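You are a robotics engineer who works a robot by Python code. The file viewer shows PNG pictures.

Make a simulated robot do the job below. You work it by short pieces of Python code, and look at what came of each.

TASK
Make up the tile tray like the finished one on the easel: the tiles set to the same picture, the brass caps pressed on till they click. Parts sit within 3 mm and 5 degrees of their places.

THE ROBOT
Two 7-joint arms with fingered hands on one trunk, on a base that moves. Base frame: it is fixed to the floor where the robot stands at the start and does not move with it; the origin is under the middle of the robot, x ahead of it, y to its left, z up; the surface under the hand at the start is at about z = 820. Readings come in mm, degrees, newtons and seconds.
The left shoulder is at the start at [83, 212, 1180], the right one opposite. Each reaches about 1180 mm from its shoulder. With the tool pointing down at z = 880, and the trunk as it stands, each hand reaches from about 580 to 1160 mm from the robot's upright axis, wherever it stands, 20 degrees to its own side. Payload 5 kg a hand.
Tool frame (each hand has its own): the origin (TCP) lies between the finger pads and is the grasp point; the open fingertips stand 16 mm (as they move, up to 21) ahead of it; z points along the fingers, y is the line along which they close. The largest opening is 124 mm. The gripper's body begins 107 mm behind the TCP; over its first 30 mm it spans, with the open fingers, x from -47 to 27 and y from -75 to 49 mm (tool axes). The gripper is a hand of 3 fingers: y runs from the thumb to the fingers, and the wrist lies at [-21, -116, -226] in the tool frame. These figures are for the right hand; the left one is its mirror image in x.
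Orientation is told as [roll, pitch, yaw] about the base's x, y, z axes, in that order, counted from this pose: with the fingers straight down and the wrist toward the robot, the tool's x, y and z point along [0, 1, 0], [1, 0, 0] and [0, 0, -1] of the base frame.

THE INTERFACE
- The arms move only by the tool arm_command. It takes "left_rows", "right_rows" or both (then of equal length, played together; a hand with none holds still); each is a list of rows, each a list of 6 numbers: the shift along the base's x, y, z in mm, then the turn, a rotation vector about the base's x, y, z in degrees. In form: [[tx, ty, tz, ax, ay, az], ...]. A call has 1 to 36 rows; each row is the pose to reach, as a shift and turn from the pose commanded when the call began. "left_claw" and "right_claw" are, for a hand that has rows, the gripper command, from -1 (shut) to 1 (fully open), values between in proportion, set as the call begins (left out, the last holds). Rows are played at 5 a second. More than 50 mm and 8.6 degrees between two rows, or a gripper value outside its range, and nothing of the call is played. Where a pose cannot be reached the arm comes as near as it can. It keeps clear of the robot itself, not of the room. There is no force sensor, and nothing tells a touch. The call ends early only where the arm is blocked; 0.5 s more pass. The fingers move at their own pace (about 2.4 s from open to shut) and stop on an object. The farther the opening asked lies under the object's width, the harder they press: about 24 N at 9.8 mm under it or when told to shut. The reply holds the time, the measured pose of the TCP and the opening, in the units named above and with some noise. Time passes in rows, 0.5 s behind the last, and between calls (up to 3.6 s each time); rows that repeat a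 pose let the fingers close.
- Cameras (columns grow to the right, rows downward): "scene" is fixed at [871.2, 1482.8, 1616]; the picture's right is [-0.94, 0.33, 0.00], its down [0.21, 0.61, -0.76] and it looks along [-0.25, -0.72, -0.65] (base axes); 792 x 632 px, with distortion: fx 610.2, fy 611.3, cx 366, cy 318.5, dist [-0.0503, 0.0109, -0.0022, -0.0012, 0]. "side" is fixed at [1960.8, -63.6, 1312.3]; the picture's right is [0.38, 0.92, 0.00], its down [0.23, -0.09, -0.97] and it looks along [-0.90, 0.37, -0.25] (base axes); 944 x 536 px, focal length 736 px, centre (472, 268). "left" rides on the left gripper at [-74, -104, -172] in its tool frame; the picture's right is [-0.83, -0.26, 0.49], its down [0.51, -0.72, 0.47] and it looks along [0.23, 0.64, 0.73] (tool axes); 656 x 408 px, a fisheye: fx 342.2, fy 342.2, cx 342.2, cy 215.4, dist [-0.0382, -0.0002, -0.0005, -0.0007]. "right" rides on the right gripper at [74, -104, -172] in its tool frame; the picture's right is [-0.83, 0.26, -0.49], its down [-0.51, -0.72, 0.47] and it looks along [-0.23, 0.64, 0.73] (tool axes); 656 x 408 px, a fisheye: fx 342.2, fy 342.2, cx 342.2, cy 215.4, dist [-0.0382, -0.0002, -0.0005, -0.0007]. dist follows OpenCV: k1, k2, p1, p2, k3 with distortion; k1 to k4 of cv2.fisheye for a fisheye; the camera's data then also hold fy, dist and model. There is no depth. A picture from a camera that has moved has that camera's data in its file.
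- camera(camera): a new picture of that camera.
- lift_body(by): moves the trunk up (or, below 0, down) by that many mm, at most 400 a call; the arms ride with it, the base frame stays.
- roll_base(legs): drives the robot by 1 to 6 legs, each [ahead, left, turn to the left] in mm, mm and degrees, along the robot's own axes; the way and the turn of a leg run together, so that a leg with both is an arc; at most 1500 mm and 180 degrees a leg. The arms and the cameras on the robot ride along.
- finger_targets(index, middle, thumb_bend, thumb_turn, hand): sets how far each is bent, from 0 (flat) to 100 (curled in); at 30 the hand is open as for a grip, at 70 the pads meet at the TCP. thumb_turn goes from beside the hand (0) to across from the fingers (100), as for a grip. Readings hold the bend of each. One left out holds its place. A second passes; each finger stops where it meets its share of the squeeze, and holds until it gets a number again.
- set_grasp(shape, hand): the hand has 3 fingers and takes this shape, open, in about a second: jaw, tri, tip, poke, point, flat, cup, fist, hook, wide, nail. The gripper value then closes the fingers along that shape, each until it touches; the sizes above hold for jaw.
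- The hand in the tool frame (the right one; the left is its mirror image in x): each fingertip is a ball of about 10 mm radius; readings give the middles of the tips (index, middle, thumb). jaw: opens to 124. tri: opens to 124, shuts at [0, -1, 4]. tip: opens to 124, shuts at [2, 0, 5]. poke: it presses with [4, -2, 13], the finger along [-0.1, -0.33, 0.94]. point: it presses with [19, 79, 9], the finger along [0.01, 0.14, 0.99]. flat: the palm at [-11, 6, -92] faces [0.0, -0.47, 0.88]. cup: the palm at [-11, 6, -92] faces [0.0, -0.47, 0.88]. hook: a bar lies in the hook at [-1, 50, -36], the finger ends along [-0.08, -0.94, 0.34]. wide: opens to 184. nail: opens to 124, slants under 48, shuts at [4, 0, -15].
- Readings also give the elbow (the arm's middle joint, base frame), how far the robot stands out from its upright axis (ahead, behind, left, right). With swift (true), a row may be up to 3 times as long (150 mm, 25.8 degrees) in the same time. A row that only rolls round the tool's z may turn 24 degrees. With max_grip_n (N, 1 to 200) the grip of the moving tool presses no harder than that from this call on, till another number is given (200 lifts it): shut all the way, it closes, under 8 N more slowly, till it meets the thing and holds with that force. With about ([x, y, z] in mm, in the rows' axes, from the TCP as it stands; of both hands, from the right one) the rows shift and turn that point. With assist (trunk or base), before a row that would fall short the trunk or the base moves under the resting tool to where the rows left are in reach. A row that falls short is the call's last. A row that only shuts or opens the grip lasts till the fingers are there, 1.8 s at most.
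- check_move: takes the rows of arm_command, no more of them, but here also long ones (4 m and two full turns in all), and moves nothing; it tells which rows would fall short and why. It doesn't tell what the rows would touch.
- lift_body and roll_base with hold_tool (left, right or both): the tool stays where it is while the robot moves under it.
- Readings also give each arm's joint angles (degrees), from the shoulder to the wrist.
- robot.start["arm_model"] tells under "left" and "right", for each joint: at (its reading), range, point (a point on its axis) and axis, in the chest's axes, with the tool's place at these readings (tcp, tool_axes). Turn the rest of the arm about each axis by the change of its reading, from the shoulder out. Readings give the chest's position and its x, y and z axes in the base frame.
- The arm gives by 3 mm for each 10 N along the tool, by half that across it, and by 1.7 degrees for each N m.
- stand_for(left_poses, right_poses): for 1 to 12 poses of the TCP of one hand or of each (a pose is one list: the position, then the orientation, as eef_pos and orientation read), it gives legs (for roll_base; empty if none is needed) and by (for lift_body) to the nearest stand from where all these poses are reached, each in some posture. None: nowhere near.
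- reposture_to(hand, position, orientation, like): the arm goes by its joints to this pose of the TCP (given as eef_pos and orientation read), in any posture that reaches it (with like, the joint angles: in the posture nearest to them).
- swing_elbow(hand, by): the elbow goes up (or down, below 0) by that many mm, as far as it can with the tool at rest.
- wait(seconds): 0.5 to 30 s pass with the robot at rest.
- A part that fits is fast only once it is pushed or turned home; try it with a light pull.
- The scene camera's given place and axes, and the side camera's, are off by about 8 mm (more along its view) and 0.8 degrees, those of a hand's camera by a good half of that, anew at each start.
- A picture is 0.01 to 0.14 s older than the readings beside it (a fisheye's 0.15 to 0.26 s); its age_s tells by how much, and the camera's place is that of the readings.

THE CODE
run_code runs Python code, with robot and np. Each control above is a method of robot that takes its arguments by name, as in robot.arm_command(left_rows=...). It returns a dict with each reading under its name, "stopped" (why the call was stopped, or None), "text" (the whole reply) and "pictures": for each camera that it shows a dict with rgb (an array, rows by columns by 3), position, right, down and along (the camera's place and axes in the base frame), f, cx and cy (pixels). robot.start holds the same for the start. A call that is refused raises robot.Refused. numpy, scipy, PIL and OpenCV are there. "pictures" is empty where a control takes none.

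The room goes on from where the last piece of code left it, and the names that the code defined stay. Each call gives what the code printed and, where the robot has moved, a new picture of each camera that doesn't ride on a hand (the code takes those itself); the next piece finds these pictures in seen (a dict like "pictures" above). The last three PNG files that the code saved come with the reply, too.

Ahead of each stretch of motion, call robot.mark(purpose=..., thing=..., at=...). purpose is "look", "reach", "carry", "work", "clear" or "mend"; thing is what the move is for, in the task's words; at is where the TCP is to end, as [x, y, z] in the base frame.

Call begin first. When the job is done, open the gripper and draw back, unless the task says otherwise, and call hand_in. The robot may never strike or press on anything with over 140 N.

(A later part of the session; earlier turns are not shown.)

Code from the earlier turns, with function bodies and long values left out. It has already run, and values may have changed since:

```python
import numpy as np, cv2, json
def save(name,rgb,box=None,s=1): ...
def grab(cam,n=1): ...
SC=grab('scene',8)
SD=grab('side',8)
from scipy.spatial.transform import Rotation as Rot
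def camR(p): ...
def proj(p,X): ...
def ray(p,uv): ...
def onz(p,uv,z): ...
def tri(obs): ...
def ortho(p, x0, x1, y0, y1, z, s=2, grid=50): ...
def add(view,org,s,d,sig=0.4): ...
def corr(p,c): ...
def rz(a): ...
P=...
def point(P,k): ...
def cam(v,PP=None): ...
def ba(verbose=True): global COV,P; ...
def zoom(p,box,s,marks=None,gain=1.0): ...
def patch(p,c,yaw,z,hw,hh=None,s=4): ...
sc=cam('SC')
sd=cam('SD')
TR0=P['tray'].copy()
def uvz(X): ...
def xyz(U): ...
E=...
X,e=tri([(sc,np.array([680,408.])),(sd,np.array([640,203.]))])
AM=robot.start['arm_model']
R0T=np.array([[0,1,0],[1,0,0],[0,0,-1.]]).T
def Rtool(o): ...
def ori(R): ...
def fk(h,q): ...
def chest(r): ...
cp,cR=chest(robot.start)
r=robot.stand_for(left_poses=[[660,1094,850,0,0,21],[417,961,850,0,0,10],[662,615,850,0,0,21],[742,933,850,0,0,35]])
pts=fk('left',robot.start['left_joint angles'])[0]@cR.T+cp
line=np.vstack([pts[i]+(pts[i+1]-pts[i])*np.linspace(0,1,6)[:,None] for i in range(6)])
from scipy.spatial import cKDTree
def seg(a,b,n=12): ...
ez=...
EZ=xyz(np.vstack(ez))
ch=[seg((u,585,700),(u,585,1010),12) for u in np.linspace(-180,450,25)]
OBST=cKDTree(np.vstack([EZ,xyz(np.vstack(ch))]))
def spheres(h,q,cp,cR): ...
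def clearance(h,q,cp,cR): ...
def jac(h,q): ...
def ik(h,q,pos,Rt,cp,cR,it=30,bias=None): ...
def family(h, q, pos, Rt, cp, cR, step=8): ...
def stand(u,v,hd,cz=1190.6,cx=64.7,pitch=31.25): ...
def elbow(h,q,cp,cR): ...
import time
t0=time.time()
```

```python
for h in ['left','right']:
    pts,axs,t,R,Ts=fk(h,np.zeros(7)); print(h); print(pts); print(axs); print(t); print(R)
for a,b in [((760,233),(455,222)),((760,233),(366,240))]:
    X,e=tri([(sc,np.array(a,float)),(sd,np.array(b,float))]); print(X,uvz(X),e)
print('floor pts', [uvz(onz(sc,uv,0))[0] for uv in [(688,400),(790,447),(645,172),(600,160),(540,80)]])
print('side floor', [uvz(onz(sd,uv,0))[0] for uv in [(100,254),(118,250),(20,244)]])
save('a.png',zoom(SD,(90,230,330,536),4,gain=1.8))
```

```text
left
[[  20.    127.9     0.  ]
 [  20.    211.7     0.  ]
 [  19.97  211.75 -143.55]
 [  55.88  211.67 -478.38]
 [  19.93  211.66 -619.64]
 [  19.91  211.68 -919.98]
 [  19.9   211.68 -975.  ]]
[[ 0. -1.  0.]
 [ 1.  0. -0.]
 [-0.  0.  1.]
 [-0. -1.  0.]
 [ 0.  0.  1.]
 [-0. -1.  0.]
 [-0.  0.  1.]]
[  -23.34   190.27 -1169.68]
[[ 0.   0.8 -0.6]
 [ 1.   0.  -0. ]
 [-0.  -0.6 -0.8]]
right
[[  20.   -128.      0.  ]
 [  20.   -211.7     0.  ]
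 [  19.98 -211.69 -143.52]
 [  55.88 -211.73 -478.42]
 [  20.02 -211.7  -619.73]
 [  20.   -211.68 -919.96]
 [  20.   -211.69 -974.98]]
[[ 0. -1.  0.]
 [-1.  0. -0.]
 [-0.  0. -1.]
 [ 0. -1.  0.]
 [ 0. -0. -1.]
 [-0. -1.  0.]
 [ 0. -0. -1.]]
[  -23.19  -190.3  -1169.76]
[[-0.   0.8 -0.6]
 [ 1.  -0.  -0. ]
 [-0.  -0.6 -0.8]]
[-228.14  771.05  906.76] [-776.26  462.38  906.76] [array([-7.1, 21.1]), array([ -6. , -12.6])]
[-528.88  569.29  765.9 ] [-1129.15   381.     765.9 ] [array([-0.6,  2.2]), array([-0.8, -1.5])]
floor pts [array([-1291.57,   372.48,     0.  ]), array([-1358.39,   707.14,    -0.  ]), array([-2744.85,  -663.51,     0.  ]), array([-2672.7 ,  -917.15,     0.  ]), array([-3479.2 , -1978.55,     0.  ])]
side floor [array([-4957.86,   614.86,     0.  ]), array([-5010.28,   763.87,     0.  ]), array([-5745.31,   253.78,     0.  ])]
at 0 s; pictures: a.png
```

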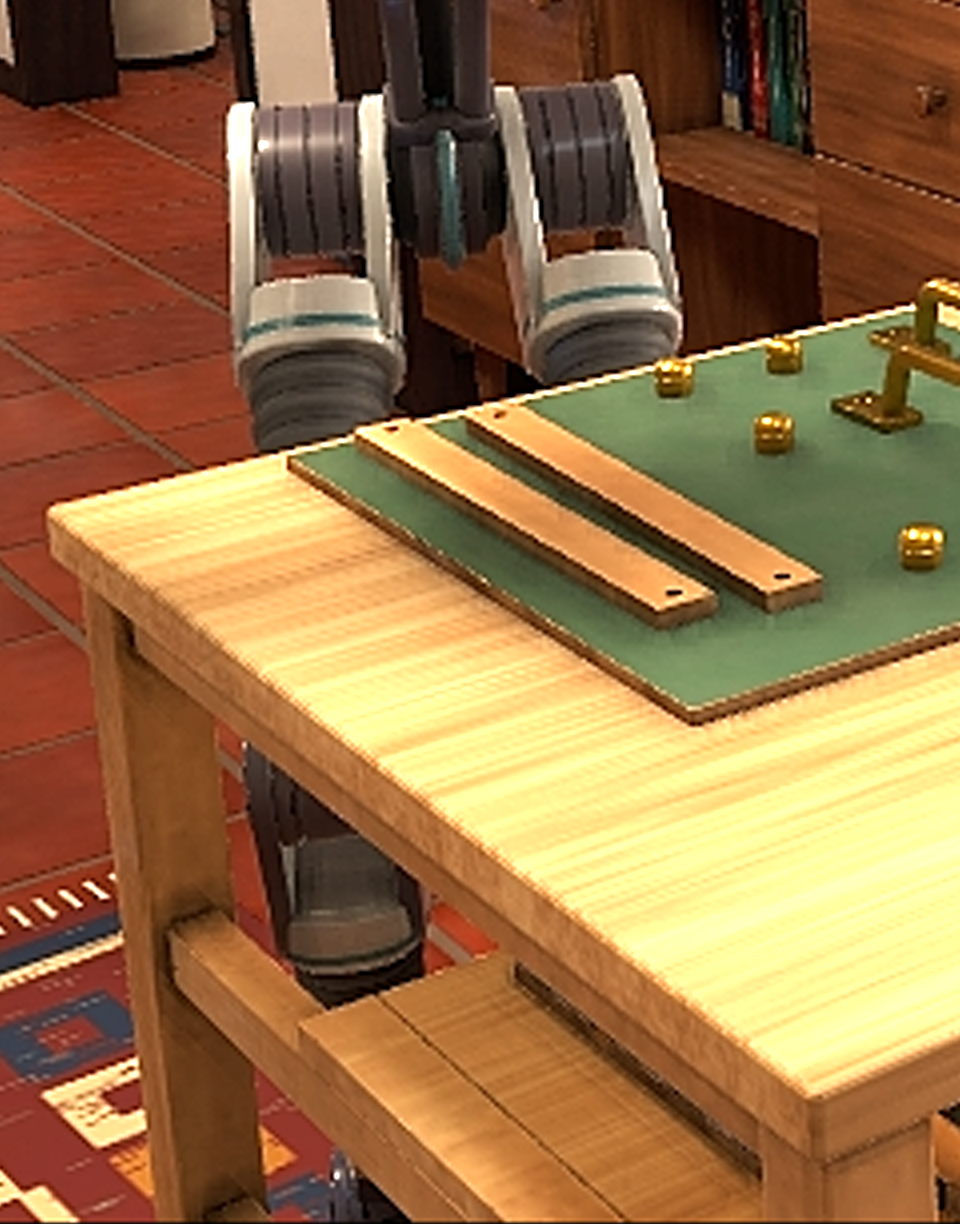

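```python
Z={h:fk(h,np.zeros(7)) for h in ['left','right']}
def Ry(a): c,s=np.cos(a),np.sin(a); return np.array([[c,0,s],[0,1,0],[-s,0,c]])
UE=np.array([35.9,0,-478.4]); EW=np.array([-35.9,0,-441.6])
_q4=np.radians(np.linspace(10,150,281)); _d4=np.array([np.linalg.norm(UE+Ry(-a)@EW) for a in _q4])
def aik(h,pos,Rt,cp,cR,phis):
    sg=1 if h=='left' else -1
    pts,axs,t0,R0,_=Z[h]; S=pts[1]
    p=(np.array(pos)-cp)@cR; Rc=cR.T@Rt; Rall=Rc@R0.T
    W=p+Rall@(pts[5]-t0); d=np.linalg.norm(W-S)
    if d>_d4.max()-3 or d<_d4[-1]: return []
    q4=np.interp(-d,-_d4,_q4); w0=UE+Ry(-q4)@EW; w0/=np.linalg.norm(w0)
    e0=UE-(UE@w0)*w0; e0/=np.linalg.norm(e0); B0=np.array([w0,e0,np.cross(w0,e0)]).T
    w=(W-S)/d; up=cR.T@[0,0,1.]; up=up-(up@w)*w; up/=np.linalg.norm(up); out=np.cross(up,w)*sg
    rg=np.array(AM[h]['range']); res=[]
    for ph in phis:  # 0: elbow straight out to its side, 90: elbow up
        e=np.cos(np.radians(ph))*out+np.sin(np.radians(ph))*up
        R3=np.array([w,e,np.cross(w,e)]).T@B0.T
        a,b,c=Rot.from_matrix(R3).as_euler('YXZ',degrees=True)
        Rw=(R3@Ry(-q4)).T@Rall
        x,y,z=Rot.from_matrix(Rw).as_euler('ZYZ',degrees=True)
        for (a1,b1,c1) in [(a,b,c),(a+180,180-b,c+180)]:
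            for (x1,y1,z1) in [(x,y,z),(x+180,-y,z+180)]:
                q=np.array([-a1,sg*b1,sg*c1,np.degrees(q4),sg*x1,-y1,sg*z1]); q=(q+180)%360-180
                if np.all(q>rg[:,0]) and np.all(q<rg[:,1]): res.append((ph,q))
    return res
def swivel(h,q,cp,cR):
    sg=1 if h=='left' else -1
    pts=fk(h,q)[0]@cR.T+cp; w=pts[5]-pts[1]; w/=np.linalg.norm(w); up=np.array([0,0,1.]); up=up-(up@w)*w; up/=np.linalg.norm(up); out=np.cross(up,w)*sg
    e=pts[3]-pts[1]; return np.degrees(np.arctan2(e@up,e@out))
for h in ['left','right']:
    ph=swivel(h,robot.start[h+'_joint angles'],cp,cR); print(h,ph,aik(h,robot.start[h+'_eef_pos'],Rtool(robot.start[h+'_orientation']),cp,cR,[ph]))
def margin(h,q):
    rg=np.array(AM[h]['range']); return np.minimum(q-rg[:,0],rg[:,1]-q).min()
TU={k:np.r_[uvz([*P[k][:2],0])[:2],P[k][2]-TR0[2]] for k in P if k[0]=='T'}
def cell(k,flip):
    r,c=int(k[1]),int(k[2]); s=-1 if flip else 1
    return np.array([s*(1-r)*61.35,s*(1.5-c)*61.35])
def ev(h,U,yaw,c1,R1,ph,sgn=1):
    F=[q for p_,q in aik(h,xyz([U[0],U[1],850]),Rtool([0,0,TR0[2]+yaw]),c1,R1,[ph]) if q[5]*sgn>0 and abs(q[1])<90]
    if not F: return None
    q=F[0]; return clearance(h,q,c1,R1),margin(h,q),q
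def evalstand(h,st,flip,ph,verbose=False,sgn=1):
    c1,R1=stand(*st); worst=[]
    for k,U in TU.items():
        dl=(180*flip-U[2]+180)%360-180; best=(-999,)
        opts=[]
        for y0 in (-90,0,90,180):
            b=ev(h,cell(k,flip),y0,c1,R1,ph,sgn)
            if b is None: continue
            a=ev(h,U,y0-dl,c1,R1,ph,sgn)
            if a is None: continue
            s=min(a[0],b[0],3*a[1],3*b[1],3*(a[2][3]-20))
            opts.append((y0,int((y0-dl+180)%360-180),int(a[0]),int(b[0]),int(a[1]),int(b[1]),'j7',int(a[2][6]),int(b[2][6]),'j4',int(a[2][3])))
            if s>best[0]: best=(s,y0)
        worst.append(best[0])
        if verbose: print(k,int(dl),opts)
    return np.sort(worst)
t0=time.time()
for flip in (0,1):
  for st in [(-720,-150,45),(-720,-50,45),(-720,-250,45),(-720,-150,25),(-720,-150,45,1379,10,10),(-720,-50,45,1379,10,10),(-720,50,45,1379,10,10),(-720,-50,65,1379,10,10)]:
    for ph in (0,25,50):
        print(flip,st,ph,evalstand('right',st,flip,ph).astype(int))
print(time.time()-t0)
```

```text
left -39.5053323826093 [(np.float64(-39.5053323826093), array([ 26.32,  67.33,  40.25, 112.33,  73.01, -92.73,   6.85]))]
right 6.228446254642671 [(np.float64(6.228446254642671), array([139.85,  26.48, -86.56, 109.77,  73.  , -90.98,  82.65])), (np.float64(6.228446254642671), array([ 139.85,   26.48,  -86.56,  109.77, -107.  ,   90.98,  -97.35]))]
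0 (-720, -150, 45) 0 [-999    8   18   29   38   44   46   48   55   58   59   64]
0 (-720, -150, 45) 25 [-11  12  19  22  29  36  40  43  46  49  59  70]
0 (-720, -150, 45) 50 [-999 -999 -999 -999 -999 -999 -999 -999 -999 -999 -999 -999]
0 (-720, -50, 45) 0 [ 5 15 18 19 36 41 42 50 52 64 81 83]
0 (-720, -50, 45) 25 [-999 -999 -999 -999 -999    0    4   14   17   35   46   51]
0 (-720, -50, 45) 50 [-999 -999 -999 -999 -999 -999 -999 -999 -999 -999 -999 -999]
0 (-720, -250, 45) 0 [-999 -999 -999   26   34   41   44   45   61   62   62   71]
0 (-720, -250, 45) 25 [-999 -999    2   28   30   33   36   43   46   66   68   75]
0 (-720, -250, 45) 50 [-999 -999 -999 -999 -999 -999 -999 -999 -999 -999    4    6]
0 (-720, -150, 25) 0 [-999 -999 -999   32   34   35   40   44   50   62   65   70]
0 (-720, -150, 25) 25 [-999 -999   32   35   41   44   44   47   53   57   62   70]
0 (-720, -150, 25) 50 [-999 -999 -999 -999 -999 -999  -26    0    9   17   21   25]
0 (-720, -150, 45, 1379, 10, 10) 0 [-999 -999 -999   15   16   24   28   44   53   54   58   58]
0 (-720, -150, 45, 1379, 10, 10) 25 [-999 -999 -999   38   45   46   53   54   66   68   71   83]
0 (-720, -150, 45, 1379, 10, 10) 50 [-999 -999 -999 -999 -999 -999 -999 -999    0    1    6    9]
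0 (-720, -50, 45, 1379, 10, 10) 0 [18 23 23 40 42 44 44 50 54 57 69 76]
0 (-720, -50, 45, 1379, 10, 10) 25 [18 23 27 44 50 58 69 78 79 86 92 93]
0 (-720, -50, 45, 1379, 10, 10) 50 [-999 -999 -999 -999 -999 -999 -999 -999 -999 -999    0    1]
0 (-720, 50, 45, 1379, 10, 10) 0 [18 38 44 46 52 60 61 64 65 65 74 78]
0 (-720, 50, 45, 1379, 10, 10) 25 [18 52 58 60 64 70 71 80 82 82 88 89]
0 (-720, 50, 45, 1379, 10, 10) 50 [-999 -999 -999 -999 -999 -999 -999 -999 -999 -999 -999 -999]
0 (-720, -50, 65, 1379, 10, 10) 0 [18 33 44 45 49 51 53 53 54 62 64 74]
0 (-720, -50, 65, 1379, 10, 10) 25 [-11   3  13  15  29  52  69  70  72  90  92  99]
0 (-720, -50, 65, 1379, 10, 10) 50 [-999 -999 -999 -999 -999 -999 -999 -999 -999 -999 -999    0]
1 (-720, -150, 45) 0 [18 29 38 40 41 44 46 49 56 58 59 62]
1 (-720, -150, 45) 25 [-999    7   19   22   29   36   40   40   41   49   55   70]
1 (-720, -150, 45) 50 [-999 -999 -999 -999 -999 -999 -999 -999 -999 -999 -999 -999]
1 (-720, -50, 45) 0 [ 3 19 29 36 38 44 50 55 56 61 62 66]
1 (-720, -50, 45) 25 [-999 -999 -999 -999    4    7   10   30   31   35   46   51]
1 (-720, -50, 45) 50 [-999 -999 -999 -999 -999 -999 -999 -999 -999 -999 -999 -999]
1 (-720, -250, 45) 0 [-999 -999 -999   26   41   44   45   61   61   62   62   62]
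1 (-720, -250, 45) 25 [-999 -999    3   28   31   40   41   44   62   62   68   75]
1 (-720, -250, 45) 50 [-999 -999 -999 -999 -999 -999 -999 -999 -999 -999 -999 -999]
1 (-720, -150, 25) 0 [-999 -999 -999   36   40   44   50   52   60   62   62   69]
1 (-720, -150, 25) 25 [-999 -999   32   34   41   44   45   53   56   62   73   82]
1 (-720, -150, 25) 50 [-999 -999 -999 -999    0    6    9   10   11   12   14   15]
1 (-720, -150, 45, 1379, 10, 10) 0 [-999 -999 -999   39   41   42   51   52   62   64   66   73]
1 (-720, -150, 45, 1379, 10, 10) 25 [-999 -999 -999   41   42   51   53   62   62   78   83   93]
1 (-720, -150, 45, 1379, 10, 10) 50 [-999 -999 -999 -999 -999 -999    0    0    1    2    6   18]
1 (-720, -50, 45, 1379, 10, 10) 0 [ 12  23  26  27  40  41  49  54  59  62  69 104]
1 (-720, -50, 45, 1379, 10, 10) 25 [23 39 41 54 58 62 62 66 71 73 90 92]
1 (-720, -50, 45, 1379, 10, 10) 50 [-999 -999 -999 -999 -999 -999 -999 -999 -999 -999 -999    8]
1 (-720, 50, 45, 1379, 10, 10) 0 [11 17 26 27 29 41 42 47 55 58 61 75]
1 (-720, 50, 45, 1379, 10, 10) 25 [29 41 49 58 58 60 64 67 67 75 88 93]
1 (-720, 50, 45, 1379, 10, 10) 50 [-999 -999 -999 -999 -999 -999 -999 -999 -999 -999 -999 -999]
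1 (-720, -50, 65, 1379, 10, 10) 0 [10 18 20 22 28 29 36 41 45 55 59 63]
1 (-720, -50, 65, 1379, 10, 10) 25 [  3   7  12  13  34  41  55  57  64  70  85 104]
1 (-720, -50, 65, 1379, 10, 10) 50 [-999 -999 -999 -999 -999 -999 -999 -999 -999 -999 -999 -999]
3.150618314743042
at 0 s; pictures: none, as the robot has not moved
```

```python
for flip in (0,1):
    print('flip',flip)
    print(evalstand('right',(-720,0,42,1379,10,10),flip,15,True).astype(int))
for st in [(-720,0,30,1379,10,10),(-720,60,30,1379,10,10),(-720,100,30,1379,10,10),(-720,60,40,1379,10,10),(-760,80,45,1379,10,10),(-720,0,35,1290,50,22),(-720,-40,35,1290,50,22)]:
    for ph in (0,15,30): print(st,ph,evalstand('right',st,0,ph).astype(int),evalstand('right',st,1,ph).astype(int))
```

```text
flip 0
T02 0 [(-90, -89, 132, 192, 15, 16, 'j7', -3, -15, 'j4', 78), (0, 0, 62, 153, 18, 11, 'j7', -65, -82, 'j4', 105), (90, 90, 101, 247, 18, 54, 'j7', 153, 116, 'j4', 93), (180, -179, 125, 229, 32, 24, 'j7', 55, 42, 'j4', 65)]
T13 0 [(-90, -90, 58, 164, 15, 16, 'j7', 6, -10, 'j4', 80), (0, 0, 20, 157, 21, 5, 'j7', -54, -82, 'j4', 107), (180, 179, 44, 226, 40, 27, 'j7', 65, 45, 'j4', 73)]
T20 -84 [(-90, -5, 99, 69, 24, 15, 'j7', -63, 4, 'j4', 94), (0, 84, 116, 32, 6, 9, 'j7', 165, -63, 'j4', 86), (90, 174, 151, 90, 30, 17, 'j7', 55, 154, 'j4', 50), (180, -95, 136, 62, 13, 36, 'j7', -6, 59, 'j4', 60)]
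T23 -116 [(-90, 26, 158, 121, 22, 15, 'j7', -99, -3, 'j4', 89), (0, 116, 241, 134, 46, 0, 'j7', 96, -78, 'j4', 60), (180, -63, 170, 193, 21, 31, 'j7', -34, 51, 'j4', 66)]
T22 -78 [(-90, -11, -26, 94, 29, 15, 'j7', -48, 0, 'j4', 88), (0, 78, 41, 78, 29, 2, 'j7', -142, -72, 'j4', 92), (90, 168, 18, 150, 39, 35, 'j7', 71, 134, 'j4', 56), (180, -101, 18, 142, 13, 33, 'j7', 5, 55, 'j4', 51)]
T00 160 [(-90, 109, 146, 180, 42, 15, 'j7', 113, -12, 'j4', 61), (90, -70, 58, 207, 17, 43, 'j7', -30, 128, 'j4', 48), (180, 19, 93, 181, 24, 26, 'j7', -86, 46, 'j4', 83)]
T03 -38 [(-90, -51, -11, 210, 22, 17, 'j7', -41, -17, 'j4', 46), (0, 38, 71, 191, 27, 10, 'j7', -101, -87, 'j4', 78), (90, 128, 64, 282, 41, 55, 'j7', 94, 110, 'j4', 44)]
T12 -15 [(-90, -74, 126, 142, 23, 15, 'j7', -49, -7, 'j4', 25), (0, 15, 199, 111, 30, 6, 'j7', -101, -77, 'j4', 71), (90, 105, 241, 196, 31, 44, 'j7', 94, 124, 'j4', 33)]
T11 -169 [(-90, 79, 163, 135, 20, 15, 'j7', 151, -5, 'j4', 61), (180, -10, 104, 144, 32, 30, 'j7', -72, 51, 'j4', 68)]
T01 89 [(90, 0, 125, 223, 34, 48, 'j7', -90, 123, 'j4', 57), (180, 90, 163, 198, 28, 25, 'j7', 111, 44, 'j4', 30)]
T10 4 [(0, -4, 29, 74, 38, 12, 'j7', -90, -69, 'j4', 40)]
T21 94 [(90, -4, 7, 111, 36, 27, 'j7', -79, 144, 'j4', 53), (180, 85, 52, 96, 33, 35, 'j7', 138, 57, 'j4', 45)]
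[ 18  29  40  46  52  52  63  64  72  74  92 102]
flip 1
T02 179 [(-90, 90, 101, 80, 18, 15, 'j7', 153, 2, 'j4', 93), (0, -179, 125, 35, 32, 5, 'j7', 55, -67, 'j4', 65), (90, -89, 132, 111, 15, 27, 'j7', -3, 144, 'j4', 78), (180, 0, 62, 96, 18, 35, 'j7', -65, 57, 'j4', 105)]
T13 -179 [(0, 179, 44, 74, 40, 12, 'j7', 65, -69, 'j4', 73), (90, -90, 58, 150, 15, 31, 'j7', 6, 140, 'j4', 80), (180, 0, 20, 121, 21, 31, 'j7', -54, 53, 'j4', 107)]
T20 95 [(-90, 174, 151, 210, 30, 17, 'j7', 55, -17, 'j4', 50), (0, -95, 136, 191, 13, 10, 'j7', -6, -87, 'j4', 60), (90, -5, 99, 282, 24, 55, 'j7', -63, 110, 'j4', 94), (180, 84, 116, 268, 6, 23, 'j7', 165, 39, 'j4', 86)]
T23 63 [(0, -63, 170, 120, 21, 15, 'j7', -34, -75, 'j4', 66), (90, 26, 158, 207, 22, 43, 'j7', -99, 128, 'j4', 89), (180, 116, 241, 181, 46, 26, 'j7', 96, 46, 'j4', 60)]
T22 101 [(-90, 168, 18, 188, 39, 16, 'j7', 71, -13, 'j4', 56), (0, -101, 18, 132, 13, 13, 'j7', 5, -78, 'j4', 51), (90, -11, -26, 223, 29, 48, 'j7', -48, 123, 'j4', 88), (180, 78, 41, 198, 29, 25, 'j7', -142, 44, 'j4', 92)]
T00 -19 [(-90, -70, 58, 121, 17, 15, 'j7', -30, -3, 'j4', 48), (0, 19, 93, 134, 24, 0, 'j7', -86, -78, 'j4', 83), (90, 109, 146, 196, 42, 27, 'j7', 113, 124, 'j4', 61)]
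T03 141 [(-90, 128, 64, 69, 41, 15, 'j7', 94, 4, 'j4', 44), (90, -51, -11, 90, 22, 17, 'j7', -41, 154, 'j4', 46), (180, 38, 71, 62, 27, 36, 'j7', -101, 59, 'j4', 78)]
T12 164 [(-90, 105, 241, 135, 31, 15, 'j7', 94, -5, 'j4', 33), (90, -74, 126, 165, 23, 38, 'j7', -49, 133, 'j4', 25), (180, 15, 199, 144, 30, 30, 'j7', -101, 51, 'j4', 71)]
T11 10 [(0, -10, 104, 111, 32, 6, 'j7', -72, -77, 'j4', 68), (90, 79, 163, 196, 20, 44, 'j7', 151, 124, 'j4', 61)]
T01 -90 [(-90, 0, 125, 94, 34, 15, 'j7', -90, 0, 'j4', 57), (0, 90, 163, 78, 28, 2, 'j7', 111, -72, 'j4', 30)]
T10 -175 [(180, -4, 29, 226, 38, 27, 'j7', -90, 45, 'j4', 40)]
T21 -85 [(-90, -4, 7, 192, 36, 16, 'j7', -79, -15, 'j4', 53), (0, 85, 52, 153, 33, 11, 'j7', 138, -82, 'j4', 45)]
[29 34 41 46 46 54 60 62 73 78 83 90]
(-720, 0, 30, 1379, 10, 10) 0 [-999    7   18   22   33   35   44   49   50   61   65   66] [-999    7   13   31   33   42   55   61   62   66   79   86]
(-720, 0, 30, 1379, 10, 10) 15 [-999    7   18   30   39   44   46   66   67   68   72   85] [-999    7   41   44   47   61   62   79   80   85   86   86]
(-720, 0, 30, 1379, 10, 10) 30 [-999    7   22   34   40   51   59   59   64   66   67   73] [-999    7   37   41   48   52   52   55   62   63   70   78]
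(-720, 60, 30, 1379, 10, 10) 0 [18 20 26 44 46 49 52 57 62 67 75 77] [ 14  26  29  33  33  35  48  57  62  64  74 114]
(-720, 60, 30, 1379, 10, 10) 15 [ 18  25  29  45  52  62  68  68  76  83  85 103] [ 29  39  41  45  47  52  62  71  73  83  86 114]
(-720, 60, 30, 1379, 10, 10) 30 [18 26 29 49 52 59 62 62 64 64 66 71] [29 40 40 41 44 48 52 54 60 61 68 77]
(-720, 100, 30, 1379, 10, 10) 0 [18 23 23 43 45 47 52 54 64 68 71 87] [ 14  23  29  30  31  35  44  54  62  63  75 128]
(-720, 100, 30, 1379, 10, 10) 15 [18 29 39 46 52 64 67 68 80 86 96 99] [ 29  39  41  46  47  47  62  65  70  80  86 122]
(-720, 100, 30, 1379, 10, 10) 30 [18 29 39 47 52 59 61 62 64 64 65 70] [29 38 38 41 42 45 53 53 59 59 67 77]
(-720, 60, 40, 1379, 10, 10) 0 [18 40 42 44 48 52 59 59 64 68 69 75] [ 12  19  28  29  29  41  43  55  56  59  61 101]
(-720, 60, 40, 1379, 10, 10) 15 [18 42 47 52 59 64 64 64 73 82 87 95] [32 41 42 46 46 47 61 62 64 65 76 85]
(-720, 60, 40, 1379, 10, 10) 30 [18 42 44 45 52 53 59 61 62 64 64 71] [23 30 31 37 41 41 42 46 52 59 67 78]
(-760, 80, 45, 1379, 10, 10) 0 [18 26 31 41 45 46 52 52 64 68 70 93] [15 22 28 29 29 36 42 53 62 63 76 81]
(-760, 80, 45, 1379, 10, 10) 15 [ 18  29  46  51  52  64  64  68  79  87  97 101] [29 39 41 46 47 47 49 62 62 69 79 88]
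(-760, 80, 45, 1379, 10, 10) 30 [18 27 44 46 52 62 64 64 66 68 75 76] [-999    7   23   29   34   41   41   51   59   60   72   86]
(-720, 0, 35, 1290, 50, 22) 0 [25 26 40 43 48 48 51 56 64 66 82 92] [26 29 38 41 44 48 55 56 62 67 73 83]
(-720, 0, 35, 1290, 50, 22) 15 [ 30  36  44  46  52  64  67  67  73  85  92 111] [32 33 34 41 44 44 52 62 62 84 85 91]
(-720, 0, 35, 1290, 50, 22) 30 [-11   9  18  19  26  31  35  45  45  51  56  58] [-999    7    9   25   26   27   34   35   41   45   45   62]
(-720, -40, 35, 1290, 50, 22) 0 [25 26 29 33 44 49 50 52 59 64 76 85] [29 29 39 41 44 49 59 59 62 70 75 81]
(-720, -40, 35, 1290, 50, 22) 15 [ 33  33  34  44  45  52  64  69  73  76  87 112] [33 34 41 44 48 52 62 62 81 87 88 96]
(-720, -40, 35, 1290, 50, 22) 30 [-11  18  20  27  33  38  41  50  50  54  60  62] [-999    7   20   29   32   34   35   41   41   50   50   65]
at 0 s; pictures: none, as the robot has not moved
```

```python
LOG=[]
def show(r,h='right'):
    global ST
    ST=r
    c1,R1=chest(r); q=np.array(r[h+'_joint angles'])
    print('t',r['t'],'stopped',r['stopped'],'|',h,r[h+'_eef_pos'],r[h+'_orientation'],'w',r[h+'_gripper_width'],'uv',uvz(r[h+'_eef_pos'])[:2],'q',q,'sw %.0f clr %.0f'%(swivel(h,q,c1,R1),clearance(h,q,c1,R1)))
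robot.mark(purpose='reach',thing='tiles',at=[692,63,1330])
r=robot.lift_body(by=180); print(r['text']); show(r); show(r,'left')
```

```text
t: 2.8
left_eef_pos: [560.3, 622.5, 1243.6]
left_orientation: [-0.1, 0.3, 0.2]
left_gripper_width: 123.5
left_shape: jaw
left_bend: [30.0, 30.0, 30.0, 97.0]
left_fingertips: [[-9.2, 71.5, 4.2], [16.0, 70.5, 4.3], [0.1, -72.7, 1.8]]
left_joint angles: [21.5, 68.0, 20.6, 105.0, 69.4, -90.1, 6.5]
left_elbow: [81.7, 661.3, 1214.2]
right_eef_pos: [693.7, 62.6, 1327.7]
right_orientation: [0.2, 0.3, 0.1]
right_gripper_width: 123.6
right_shape: jaw
right_bend: [30.0, 30.0, 30.0, 97.0]
right_fingertips: [[9.4, 70.7, 4.2], [-15.9, 72.4, 4.9], [-1.1, -72.1, 2.1]]
right_joint angles: [114.5, 24.5, -86.7, 100.4, -110.1, 87.7, -104.3]
right_elbow: [447.6, -379.2, 1492.8]
trunk travel left (down, up): [-554.0, 9.0]
robot x, y, heading: [0.6, -1.1, 0.0]
stands out: [789.0, 260.0, 746.0, 450.0]
chest position: [-5.5, -0.2, 1374.0]
chest axes: [[0.9872, -0.0001, -0.1596], [0.0001, 1.0, -0.0002], [0.1596, 0.0002, 0.9872]]
t 2.8 stopped None | right [693.7, 62.6, 1327.7] [0.2, 0.3, 0.1] w 123.6 uv [-167.26 -527.97] q [ 114.5   24.5  -86.7  100.4 -110.1   87.7 -104.3] sw 4 clr 666
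t 2.8 stopped None | left [560.3, 622.5, 1243.6] [-0.1, 0.3, 0.2] w 123.5 uv [-92.46  42.72] q [ 21.5  68.   20.6 105.   69.4 -90.1   6.5] sw -38 clr 149
at 3 s; pictures: scene, side
```

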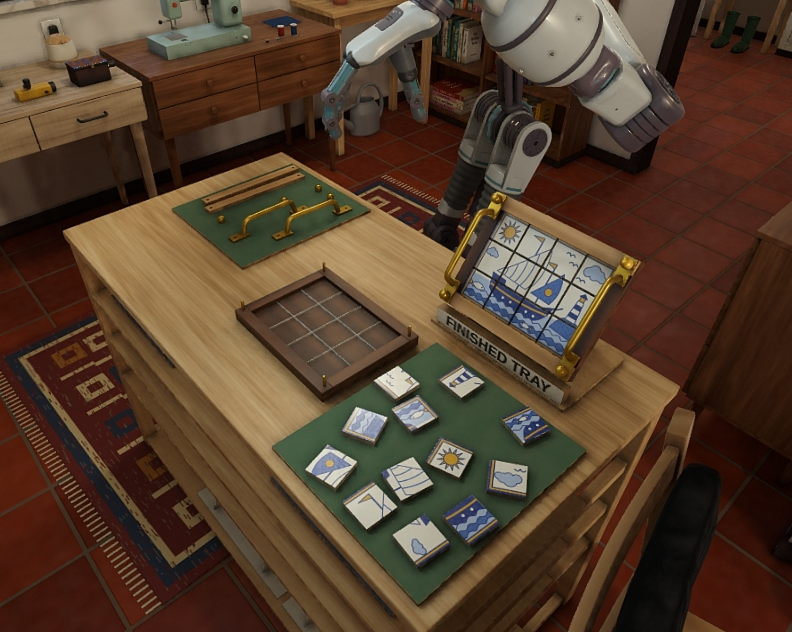

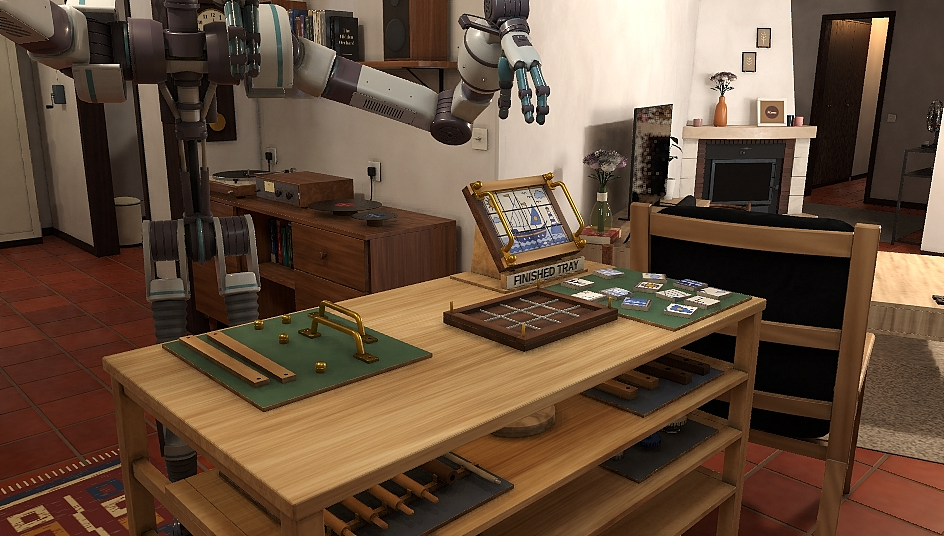

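```python
SC1=grab('scene',8); L1=grab('left',6); R1_=grab('right',6); SD1=grab('side',8)
CH=(1374,-5.5,9.18)
for flip in (0,1):
    print('flip',flip)
    print(evalstand('right',(-720,40,38,*CH),flip,10,True,sgn=-1).astype(int))
for st in [(-720,40,30),(-720,100,30),(-720,40,45),(-760,80,45),(-720,0,45),(-740,100,40)]:
    for ph in (0,15,30): print(st,ph,evalstand('right',(*st,*CH),0,ph,sgn=-1).astype(int),evalstand('right',(*st,*CH),1,ph,sgn=-1).astype(int))
save('a.png',zoom(L1,(0,0,656,408),2.2,gain=1.2)); save('b.png',zoom(R1_,(0,0,656,408),2.2,gain=1.8)); save('c.png',zoom(SC1,(165,155,380,275),7,gain=1.3))
```

```text
flip 0
T02 0 [(0, 0, 62, 153, 39, 36, 'j7', 108, 89, 'j4', 104), (90, 90, 101, 247, 52, 48, 'j7', -31, -65, 'j4', 91), (180, -179, 125, 229, 27, 20, 'j7', -125, -139, 'j4', 63)]
T13 0 [(0, 0, 20, 157, 32, 27, 'j7', 119, 88, 'j4', 108), (90, 89, 34, 236, 43, 48, 'j7', -2, -65, 'j4', 100), (180, 179, 44, 226, 35, 22, 'j7', -114, -136, 'j4', 72)]
T20 -84 [(0, 84, 116, 32, 49, 25, 'j7', -20, 108, 'j4', 84), (90, 174, 151, 90, 26, 39, 'j7', -125, -32, 'j4', 47), (180, -95, 136, 62, 0, 31, 'j7', 171, -121, 'j4', 60)]
T23 -116 [(-90, 26, 156, 121, 48, 1, 'j7', 72, 170, 'j4', 88), (0, 116, 239, 134, 35, 20, 'j7', -84, 92, 'j4', 56), (180, -63, 157, 193, 19, 25, 'j7', 141, -130, 'j4', 66)]
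T22 -78 [(0, 78, 41, 78, 42, 20, 'j7', 28, 99, 'j4', 92), (90, 168, 18, 150, 37, 38, 'j7', -107, -50, 'j4', 56)]
T00 160 [(-90, 109, 146, 169, 39, 8, 'j7', -67, 163, 'j4', 59), (90, -70, 58, 207, 16, 52, 'j7', 147, -53, 'j4', 49), (180, 19, 93, 180, 43, 21, 'j7', 88, -135, 'j4', 83)]
T03 -38 [(-90, -51, -11, 210, 20, 14, 'j7', 136, 156, 'j4', 48), (0, 38, 71, 191, 42, 36, 'j7', 72, 84, 'j4', 78), (90, 128, 64, 282, 32, 46, 'j7', -86, -71, 'j4', 42)]
T12 -15 [(-90, -74, 95, 142, 17, 4, 'j7', 125, 167, 'j4', 19), (0, 15, 186, 111, 49, 28, 'j7', 72, 94, 'j4', 69), (90, 105, 190, 196, 23, 47, 'j7', -89, -57, 'j4', 25)]
T11 -169 [(-90, 79, 163, 135, 49, 1, 'j7', -31, 170, 'j4', 59), (180, -10, 104, 144, 44, 25, 'j7', 103, -130, 'j4', 67)]
T01 89 [(90, 0, 125, 223, 46, 50, 'j7', 85, -59, 'j4', 55), (180, 90, 151, 198, 21, 21, 'j7', -72, -137, 'j4', 23)]
T10 4 [(0, -4, 29, 74, 37, 32, 'j7', 86, 103, 'j4', 39)]
T21 94 [(90, -4, 7, 111, 40, 38, 'j7', 96, -41, 'j4', 54), (180, 85, 52, 96, 41, 29, 'j7', -44, -123, 'j4', 43)]
[ 29  41  44  52  60  64  71  77  80  85 101 107]
flip 1
T02 179 [(0, -179, 125, 35, 27, 22, 'j7', -125, 104, 'j4', 63), (180, 0, 62, 96, 39, 29, 'j7', 108, -123, 'j4', 104)]
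T13 -179 [(-90, 89, 34, 127, 43, 0, 'j7', -2, 171, 'j4', 100), (0, 179, 44, 74, 35, 32, 'j7', -114, 103, 'j4', 72), (180, 0, 20, 120, 32, 26, 'j7', 119, -128, 'j4', 108)]
T20 95 [(-90, 174, 151, 210, 26, 14, 'j7', -125, 156, 'j4', 47), (0, -95, 136, 191, 0, 36, 'j7', 171, 84, 'j4', 60), (90, -5, 88, 282, 38, 46, 'j7', 111, -71, 'j4', 94), (180, 84, 116, 268, 49, 18, 'j7', -20, -143, 'j4', 84)]
T23 63 [(0, -63, 157, 120, 19, 41, 'j7', 141, 97, 'j4', 66), (90, 26, 156, 207, 48, 52, 'j7', 72, -53, 'j4', 88), (180, 116, 239, 180, 35, 21, 'j7', -84, -135, 'j4', 56)]
T22 101 [(-90, 168, 18, 182, 37, 9, 'j7', -107, 162, 'j4', 56), (90, -11, -26, 223, 27, 50, 'j7', 127, -59, 'j4', 89), (180, 78, 41, 198, 42, 21, 'j7', 28, -137, 'j4', 92)]
T00 -19 [(-90, -70, 58, 121, 16, 1, 'j7', 147, 170, 'j4', 49), (0, 19, 93, 134, 43, 20, 'j7', 88, 92, 'j4', 83), (90, 109, 146, 196, 39, 39, 'j7', -67, -59, 'j4', 59)]
T03 141 [(90, -51, -11, 90, 20, 39, 'j7', 136, -32, 'j4', 48), (180, 38, 71, 62, 42, 31, 'j7', 72, -121, 'j4', 78)]
T12 164 [(-90, 105, 190, 135, 23, 1, 'j7', -89, 170, 'j4', 25), (90, -74, 95, 165, 17, 47, 'j7', 125, -50, 'j4', 19), (180, 15, 186, 144, 49, 25, 'j7', 72, -130, 'j4', 69)]
T11 10 [(0, -10, 104, 111, 44, 28, 'j7', 103, 94, 'j4', 67), (90, 79, 163, 196, 49, 47, 'j7', -31, -57, 'j4', 59)]
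T01 -90 [(0, 90, 151, 78, 21, 20, 'j7', -72, 99, 'j4', 23)]
T10 -175 [(180, -4, 29, 226, 37, 22, 'j7', 86, -136, 'j4', 39)]
T21 -85 [(-90, -4, 7, 192, 40, 11, 'j7', 96, 160, 'j4', 54), (0, 85, 52, 153, 41, 36, 'j7', -44, 89, 'j4', 43)]
[  9  29  41  44  52  62  62  77  88 118 118 146]
(-720, 40, 30) 0 [  5  25  41  44  46  46  56  69  71  78  96 101] [  5   7  25  41  44  56  62  62  70  93  96 141]
(-720, 40, 30) 15 [  5  25  41  44  46  63  69  71  78  80  96 101] [-999    5   25   41   44   62   62   80   88   91   96  116]
(-720, 40, 30) 30 [ 5 25 26 33 38 44 46 60 62 65 68 73] [-999    5   25   34   41   42   49   53   60   62   63   70]
(-720, 100, 30) 0 [ 29  41  41  44  52  52  64  69  71  93 101 110] [ 14  29  41  44  52  52  61  62  67 116 118 138]
(-720, 100, 30) 15 [ 29  41  44  52  64  69  71  77  80  93 101 110] [  1  29  41  44  52  62  62  77  88  98 116 118]
(-720, 100, 30) 30 [18 27 29 33 43 44 52 59 60 62 65 66] [-999   26   29   38   38   41   45   53   57   58   60   69]
(-720, 40, 45) 0 [ 33  41  44  52  53  54  60  71  75  77 101 125] [ 29  41  44  52  54  60  62  62  78  82 135 148]
(-720, 40, 45) 15 [ 33  41  44  52  63  71  76  77  88  90 101 125] [ 29  41  44  46  52  54  62  62  88  98 129 133]
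(-720, 40, 45) 30 [-999 -999   23   33   34   44   47   52   57   58   66   72] [-999 -999 -999    7   28   29   40   41   54   57   58   68]
(-760, 80, 45) 0 [ 29  40  41  44  51  52  65  69  71  92 101 118] [ 15  29  41  44  51  52  60  62  66  84 122 137]
(-760, 80, 45) 15 [ 29  41  44  52  64  69  71  77  82  92 101 118] [ 15  29  38  41  44  52  62  62  77  88 122 127]
(-760, 80, 45) 30 [-999   14   23   27   32   44   52   58   62   64   65   68] [-999 -999    2    7   27   29   40   41   54   57   60   73]
(-720, 0, 45) 0 [ 29  41  44  52  54  55  64  71  74  80 101 109] [ 26  29  41  44  52  62  62  64  80  98 123 151]
(-720, 0, 45) 15 [ 29  41  44  52  63  71  76  80  88  91 101 109] [ 26  29  41  44  52  56  62  62  91  98 123 128]
(-720, 0, 45) 30 [ 6 17 29 29 31 44 50 52 59 60 68 74] [-999    6   17   22   29   33   41   44   57   59   61   69]
(-740, 100, 40) 0 [ 29  40  41  45  51  52  67  67  71  89 101 125] [ 29  34  41  44  51  52  60  62  68 101 129 138]
(-740, 100, 40) 15 [ 29  41  44  52  66  68  71  78  85  89 101 123] [ 29  34  41  44  52  59  62  62  78  89 129 129]
(-740, 100, 40) 30 [-999   23   29   31   34   44   52   58   60   64   66   66] [-999    1   17   29   30   40   41   41   55   56   59   70]
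at 3 s; pictures: a.png, b.png, c.png
```

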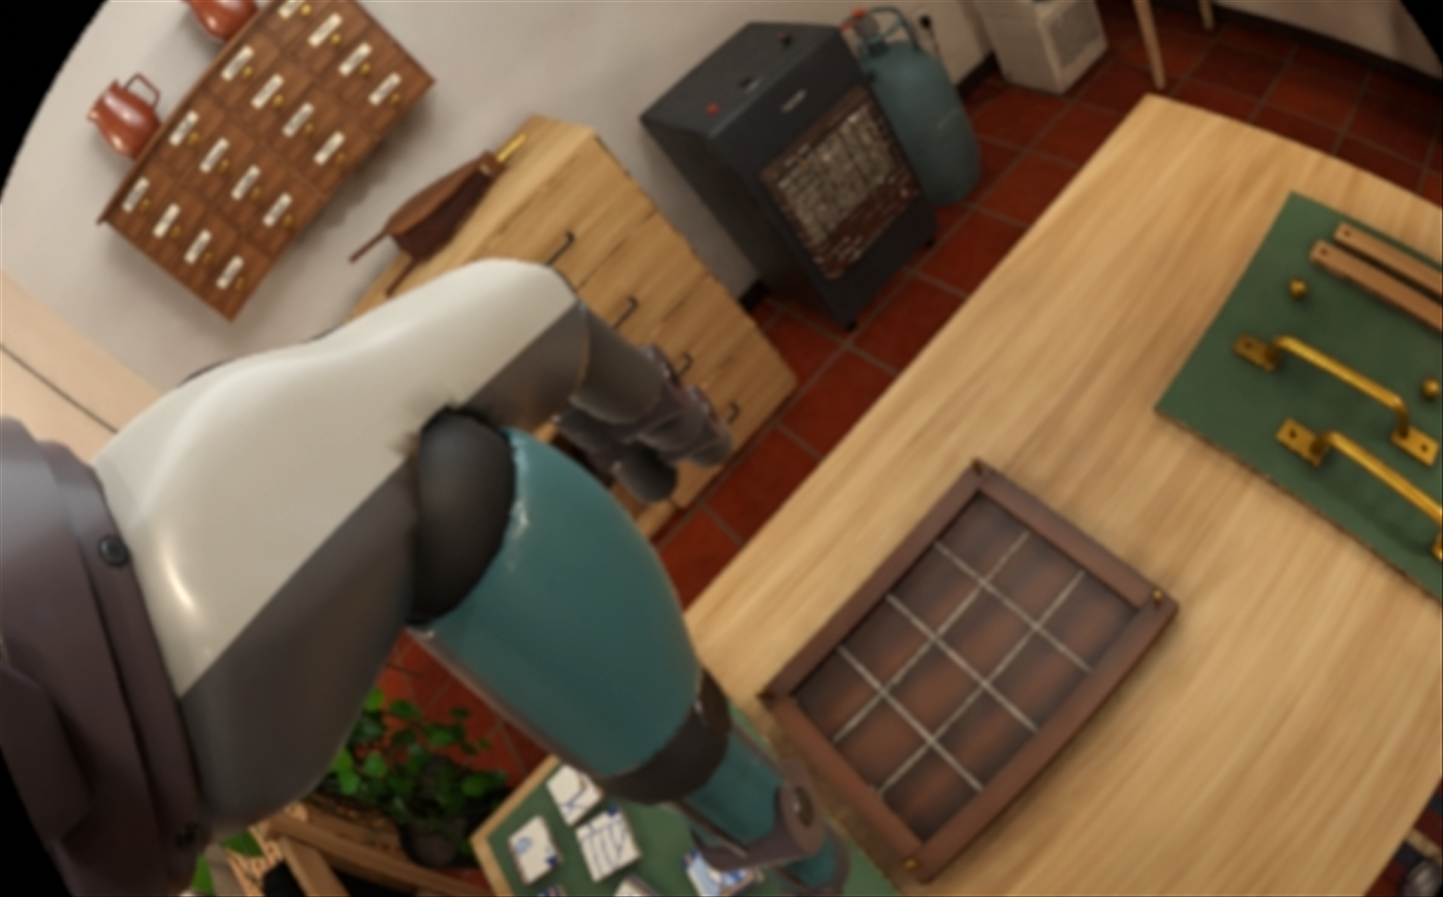

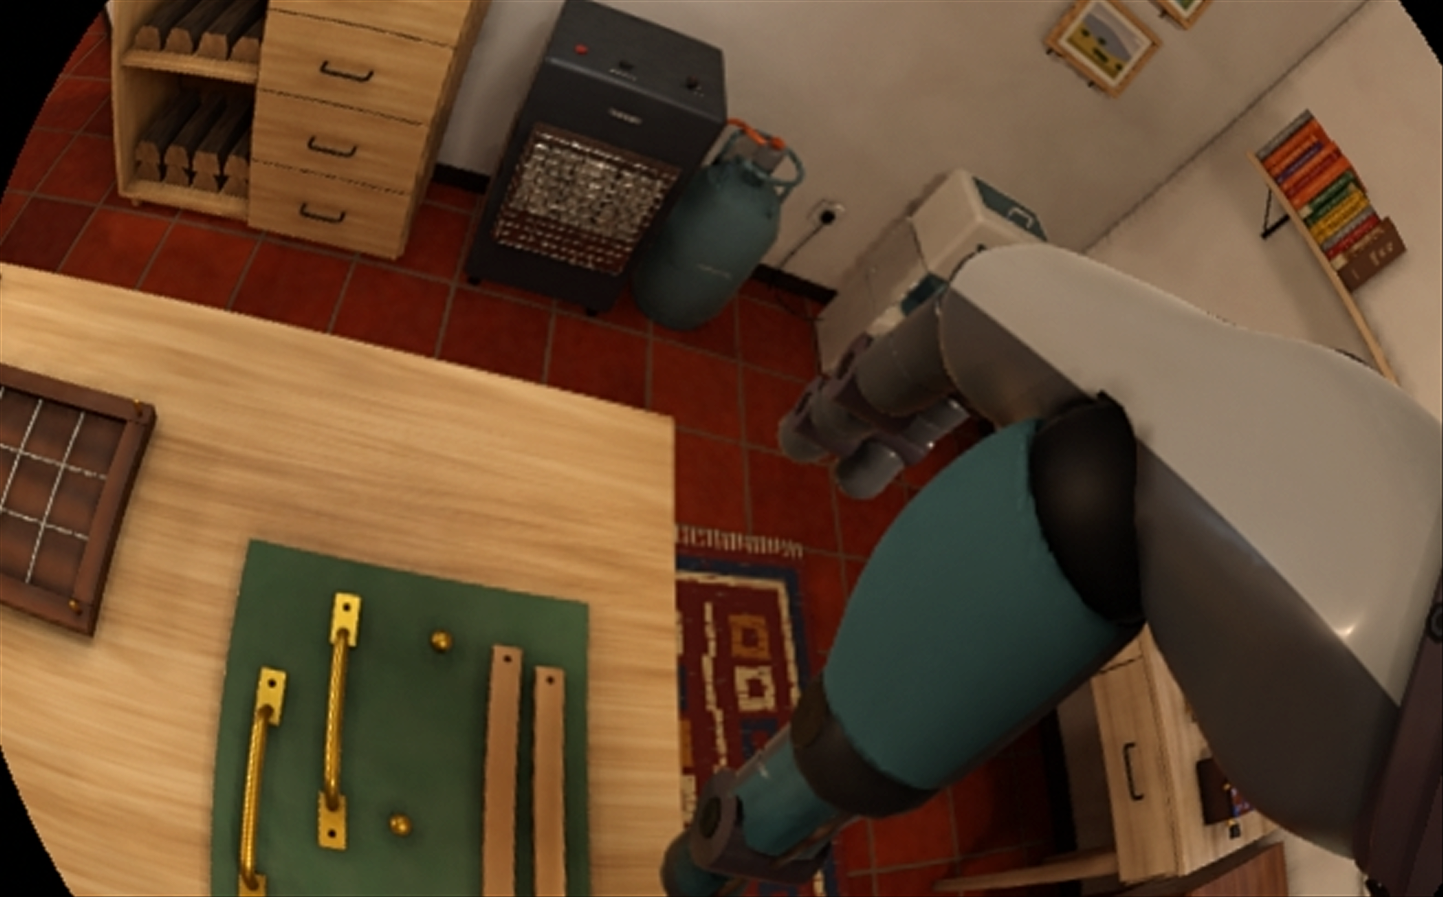

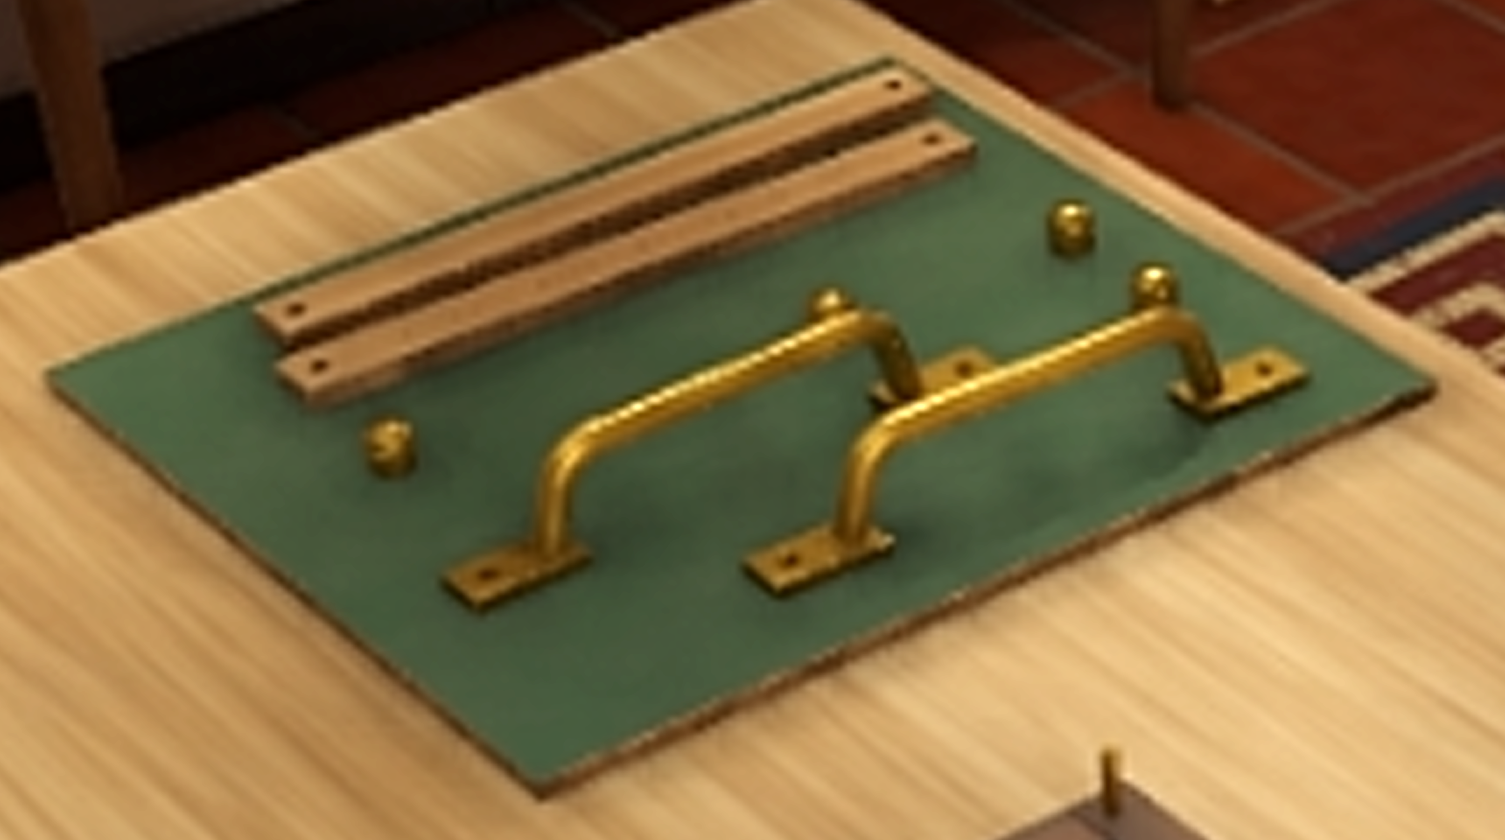

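```python
def boxdist(p,U,h=29):
    l=np.abs((np.r_[p,0]-np.r_[U[:2],0])@rz(U[2]))[:2]-h
    return np.linalg.norm(np.maximum(l,0))+min(l.max(),0)
def fingroom(k,yaw,op=70):
    U=TU[k]; R=Rtool([0,0,yaw]); res={}
    for x,y in [(9,op/2+10),(-16,op/2+10),(0,-op/2-10)]:
        p=U[:2]+(R@[x+1,y,0])[:2]
        for j,V in TU.items():
            if j!=k:
                d=boxdist(p,V)-10
                if d<6: res[j]=min(res.get(j,99),round(d))
    return res
STAND=(-705,60,42)
c1,R1=stand(*STAND,*CH)
for k,U in TU.items():
    dl=(180-U[2]+180)%360-180
    print(k,U,int(dl))
    for y0 in (-90,0,90,180):
        a=ev('right',U,y0-dl,c1,R1,12,-1); b=ev('right',cell(k,1),y0,c1,R1,12,-1)
        if a and b: print('    place',y0,'pick',int((y0-dl+120)%360-120),'clr',int(a[0]),int(b[0]),'mar',int(a[1]),int(b[1]),'j7',int(a[2][6]),int(b[2][6]),'j4',int(a[2][3]),fingroom(k,y0-dl))
```

```text
T02 [ -7.67 202.93   0.1 ] 179
    place 0 pick 180 clr 125 35 mar 31 18 j7 -123 105 j4 71 {}
    place 180 pick 0 clr 62 96 mar 33 32 j7 111 -122 j4 110 {}
T13 [-96.6  273.14  -0.92] -179
    place 0 pick 179 clr 44 74 mar 39 28 j7 -112 105 j4 80 {}
    place 90 pick -90 clr 58 150 mar 0 44 j7 -171 -43 j4 88 {}
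    place 180 pick 0 clr 20 120 mar 30 29 j7 123 -126 j4 113 {}
T20 [ 17.78 274.04  84.37] 95
    place -90 pick 174 clr 151 210 mar 31 13 j7 -121 158 j4 59 {'T23': 3}
    place 90 pick -5 clr 96 282 mar 37 45 j7 115 -72 j4 100 {'T23': -9}
    place 180 pick 84 clr 116 268 mar 49 20 j7 -16 -142 j4 91 {'T02': -13}
T23 [ 96.93 238.95 116.12] 63
    place -90 pick 206 clr 179 177 mar 12 5 j7 -158 166 j4 37 {'T20': 1}
    place 0 pick -63 clr 170 120 mar 19 36 j7 146 99 j4 74 {}
    place 90 pick 26 clr 158 207 mar 48 53 j7 76 -53 j4 94 {}
    place 180 pick 116 clr 241 180 mar 35 24 j7 -82 -133 j4 65 {}
T22 [-105.81  410.3    78.6 ] 101
    place -90 pick 168 clr 18 188 mar 37 6 j7 -104 165 j4 66 {}
    place 0 pick -101 clr 18 132 mar 2 34 j7 -169 95 j4 64 {}
    place 90 pick -11 clr -26 223 mar 26 50 j7 131 -59 j4 96 {}
    place 180 pick 78 clr 41 198 mar 40 23 j7 35 -135 j4 98 {}
T00 [  37.04  374.68 -160.34] -19
    place 0 pick 19 clr 93 134 mar 41 17 j7 92 92 j4 90 {'T11': -7}
    place 90 pick 109 clr 146 196 mar 41 17 j7 -63 -61 j4 69 {'T03': 5}
    place 180 pick 199 clr 96 193 mar 13 27 j7 -151 -130 j4 23 {'T11': 0}
T03 [ -1.31 459.2   38.38] 141
    place 90 pick -51 clr -11 90 mar 19 35 j7 142 -32 j4 60 {}
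    place 180 pick 38 clr 71 62 mar 40 33 j7 78 -120 j4 85 {}
T12 [188.89 268.49  15.01] 164
    place 90 pick -74 clr 152 165 mar 21 43 j7 137 -51 j4 42 {}
    place 180 pick 15 clr 197 144 mar 48 28 j7 77 -129 j4 77 {}
T11 [ 114.2   360.59 -190.72] 10
    place 0 pick -10 clr 104 111 mar 42 24 j7 108 95 j4 76 {'T01': -11, 'T00': -9}
    place 90 pick 79 clr 163 196 mar 48 44 j7 -25 -59 j4 68 {}
T01 [187.81 358.59 -89.82] -90
    place 0 pick 90 clr 163 78 mar 34 17 j7 -63 99 j4 43 {'T10': 4, 'T12': 5}
T10 [168.45 447.68  -4.75] -175
    place -90 pick 85 clr 75 164 mar 35 6 j7 -54 165 j4 37 {'T01': 5}
    place 180 pick -4 clr 29 226 mar 44 24 j7 93 -135 j4 54 {'T21': -7}
T21 [ 92.54 470.8  -94.33] -85
    place -90 pick -4 clr 7 192 mar 41 9 j7 102 162 j4 64 {'T10': -7}
    place 0 pick 85 clr 52 153 mar 46 32 j7 -35 90 j4 56 {}
at 3 s; pictures: none, as the robot has not moved
```

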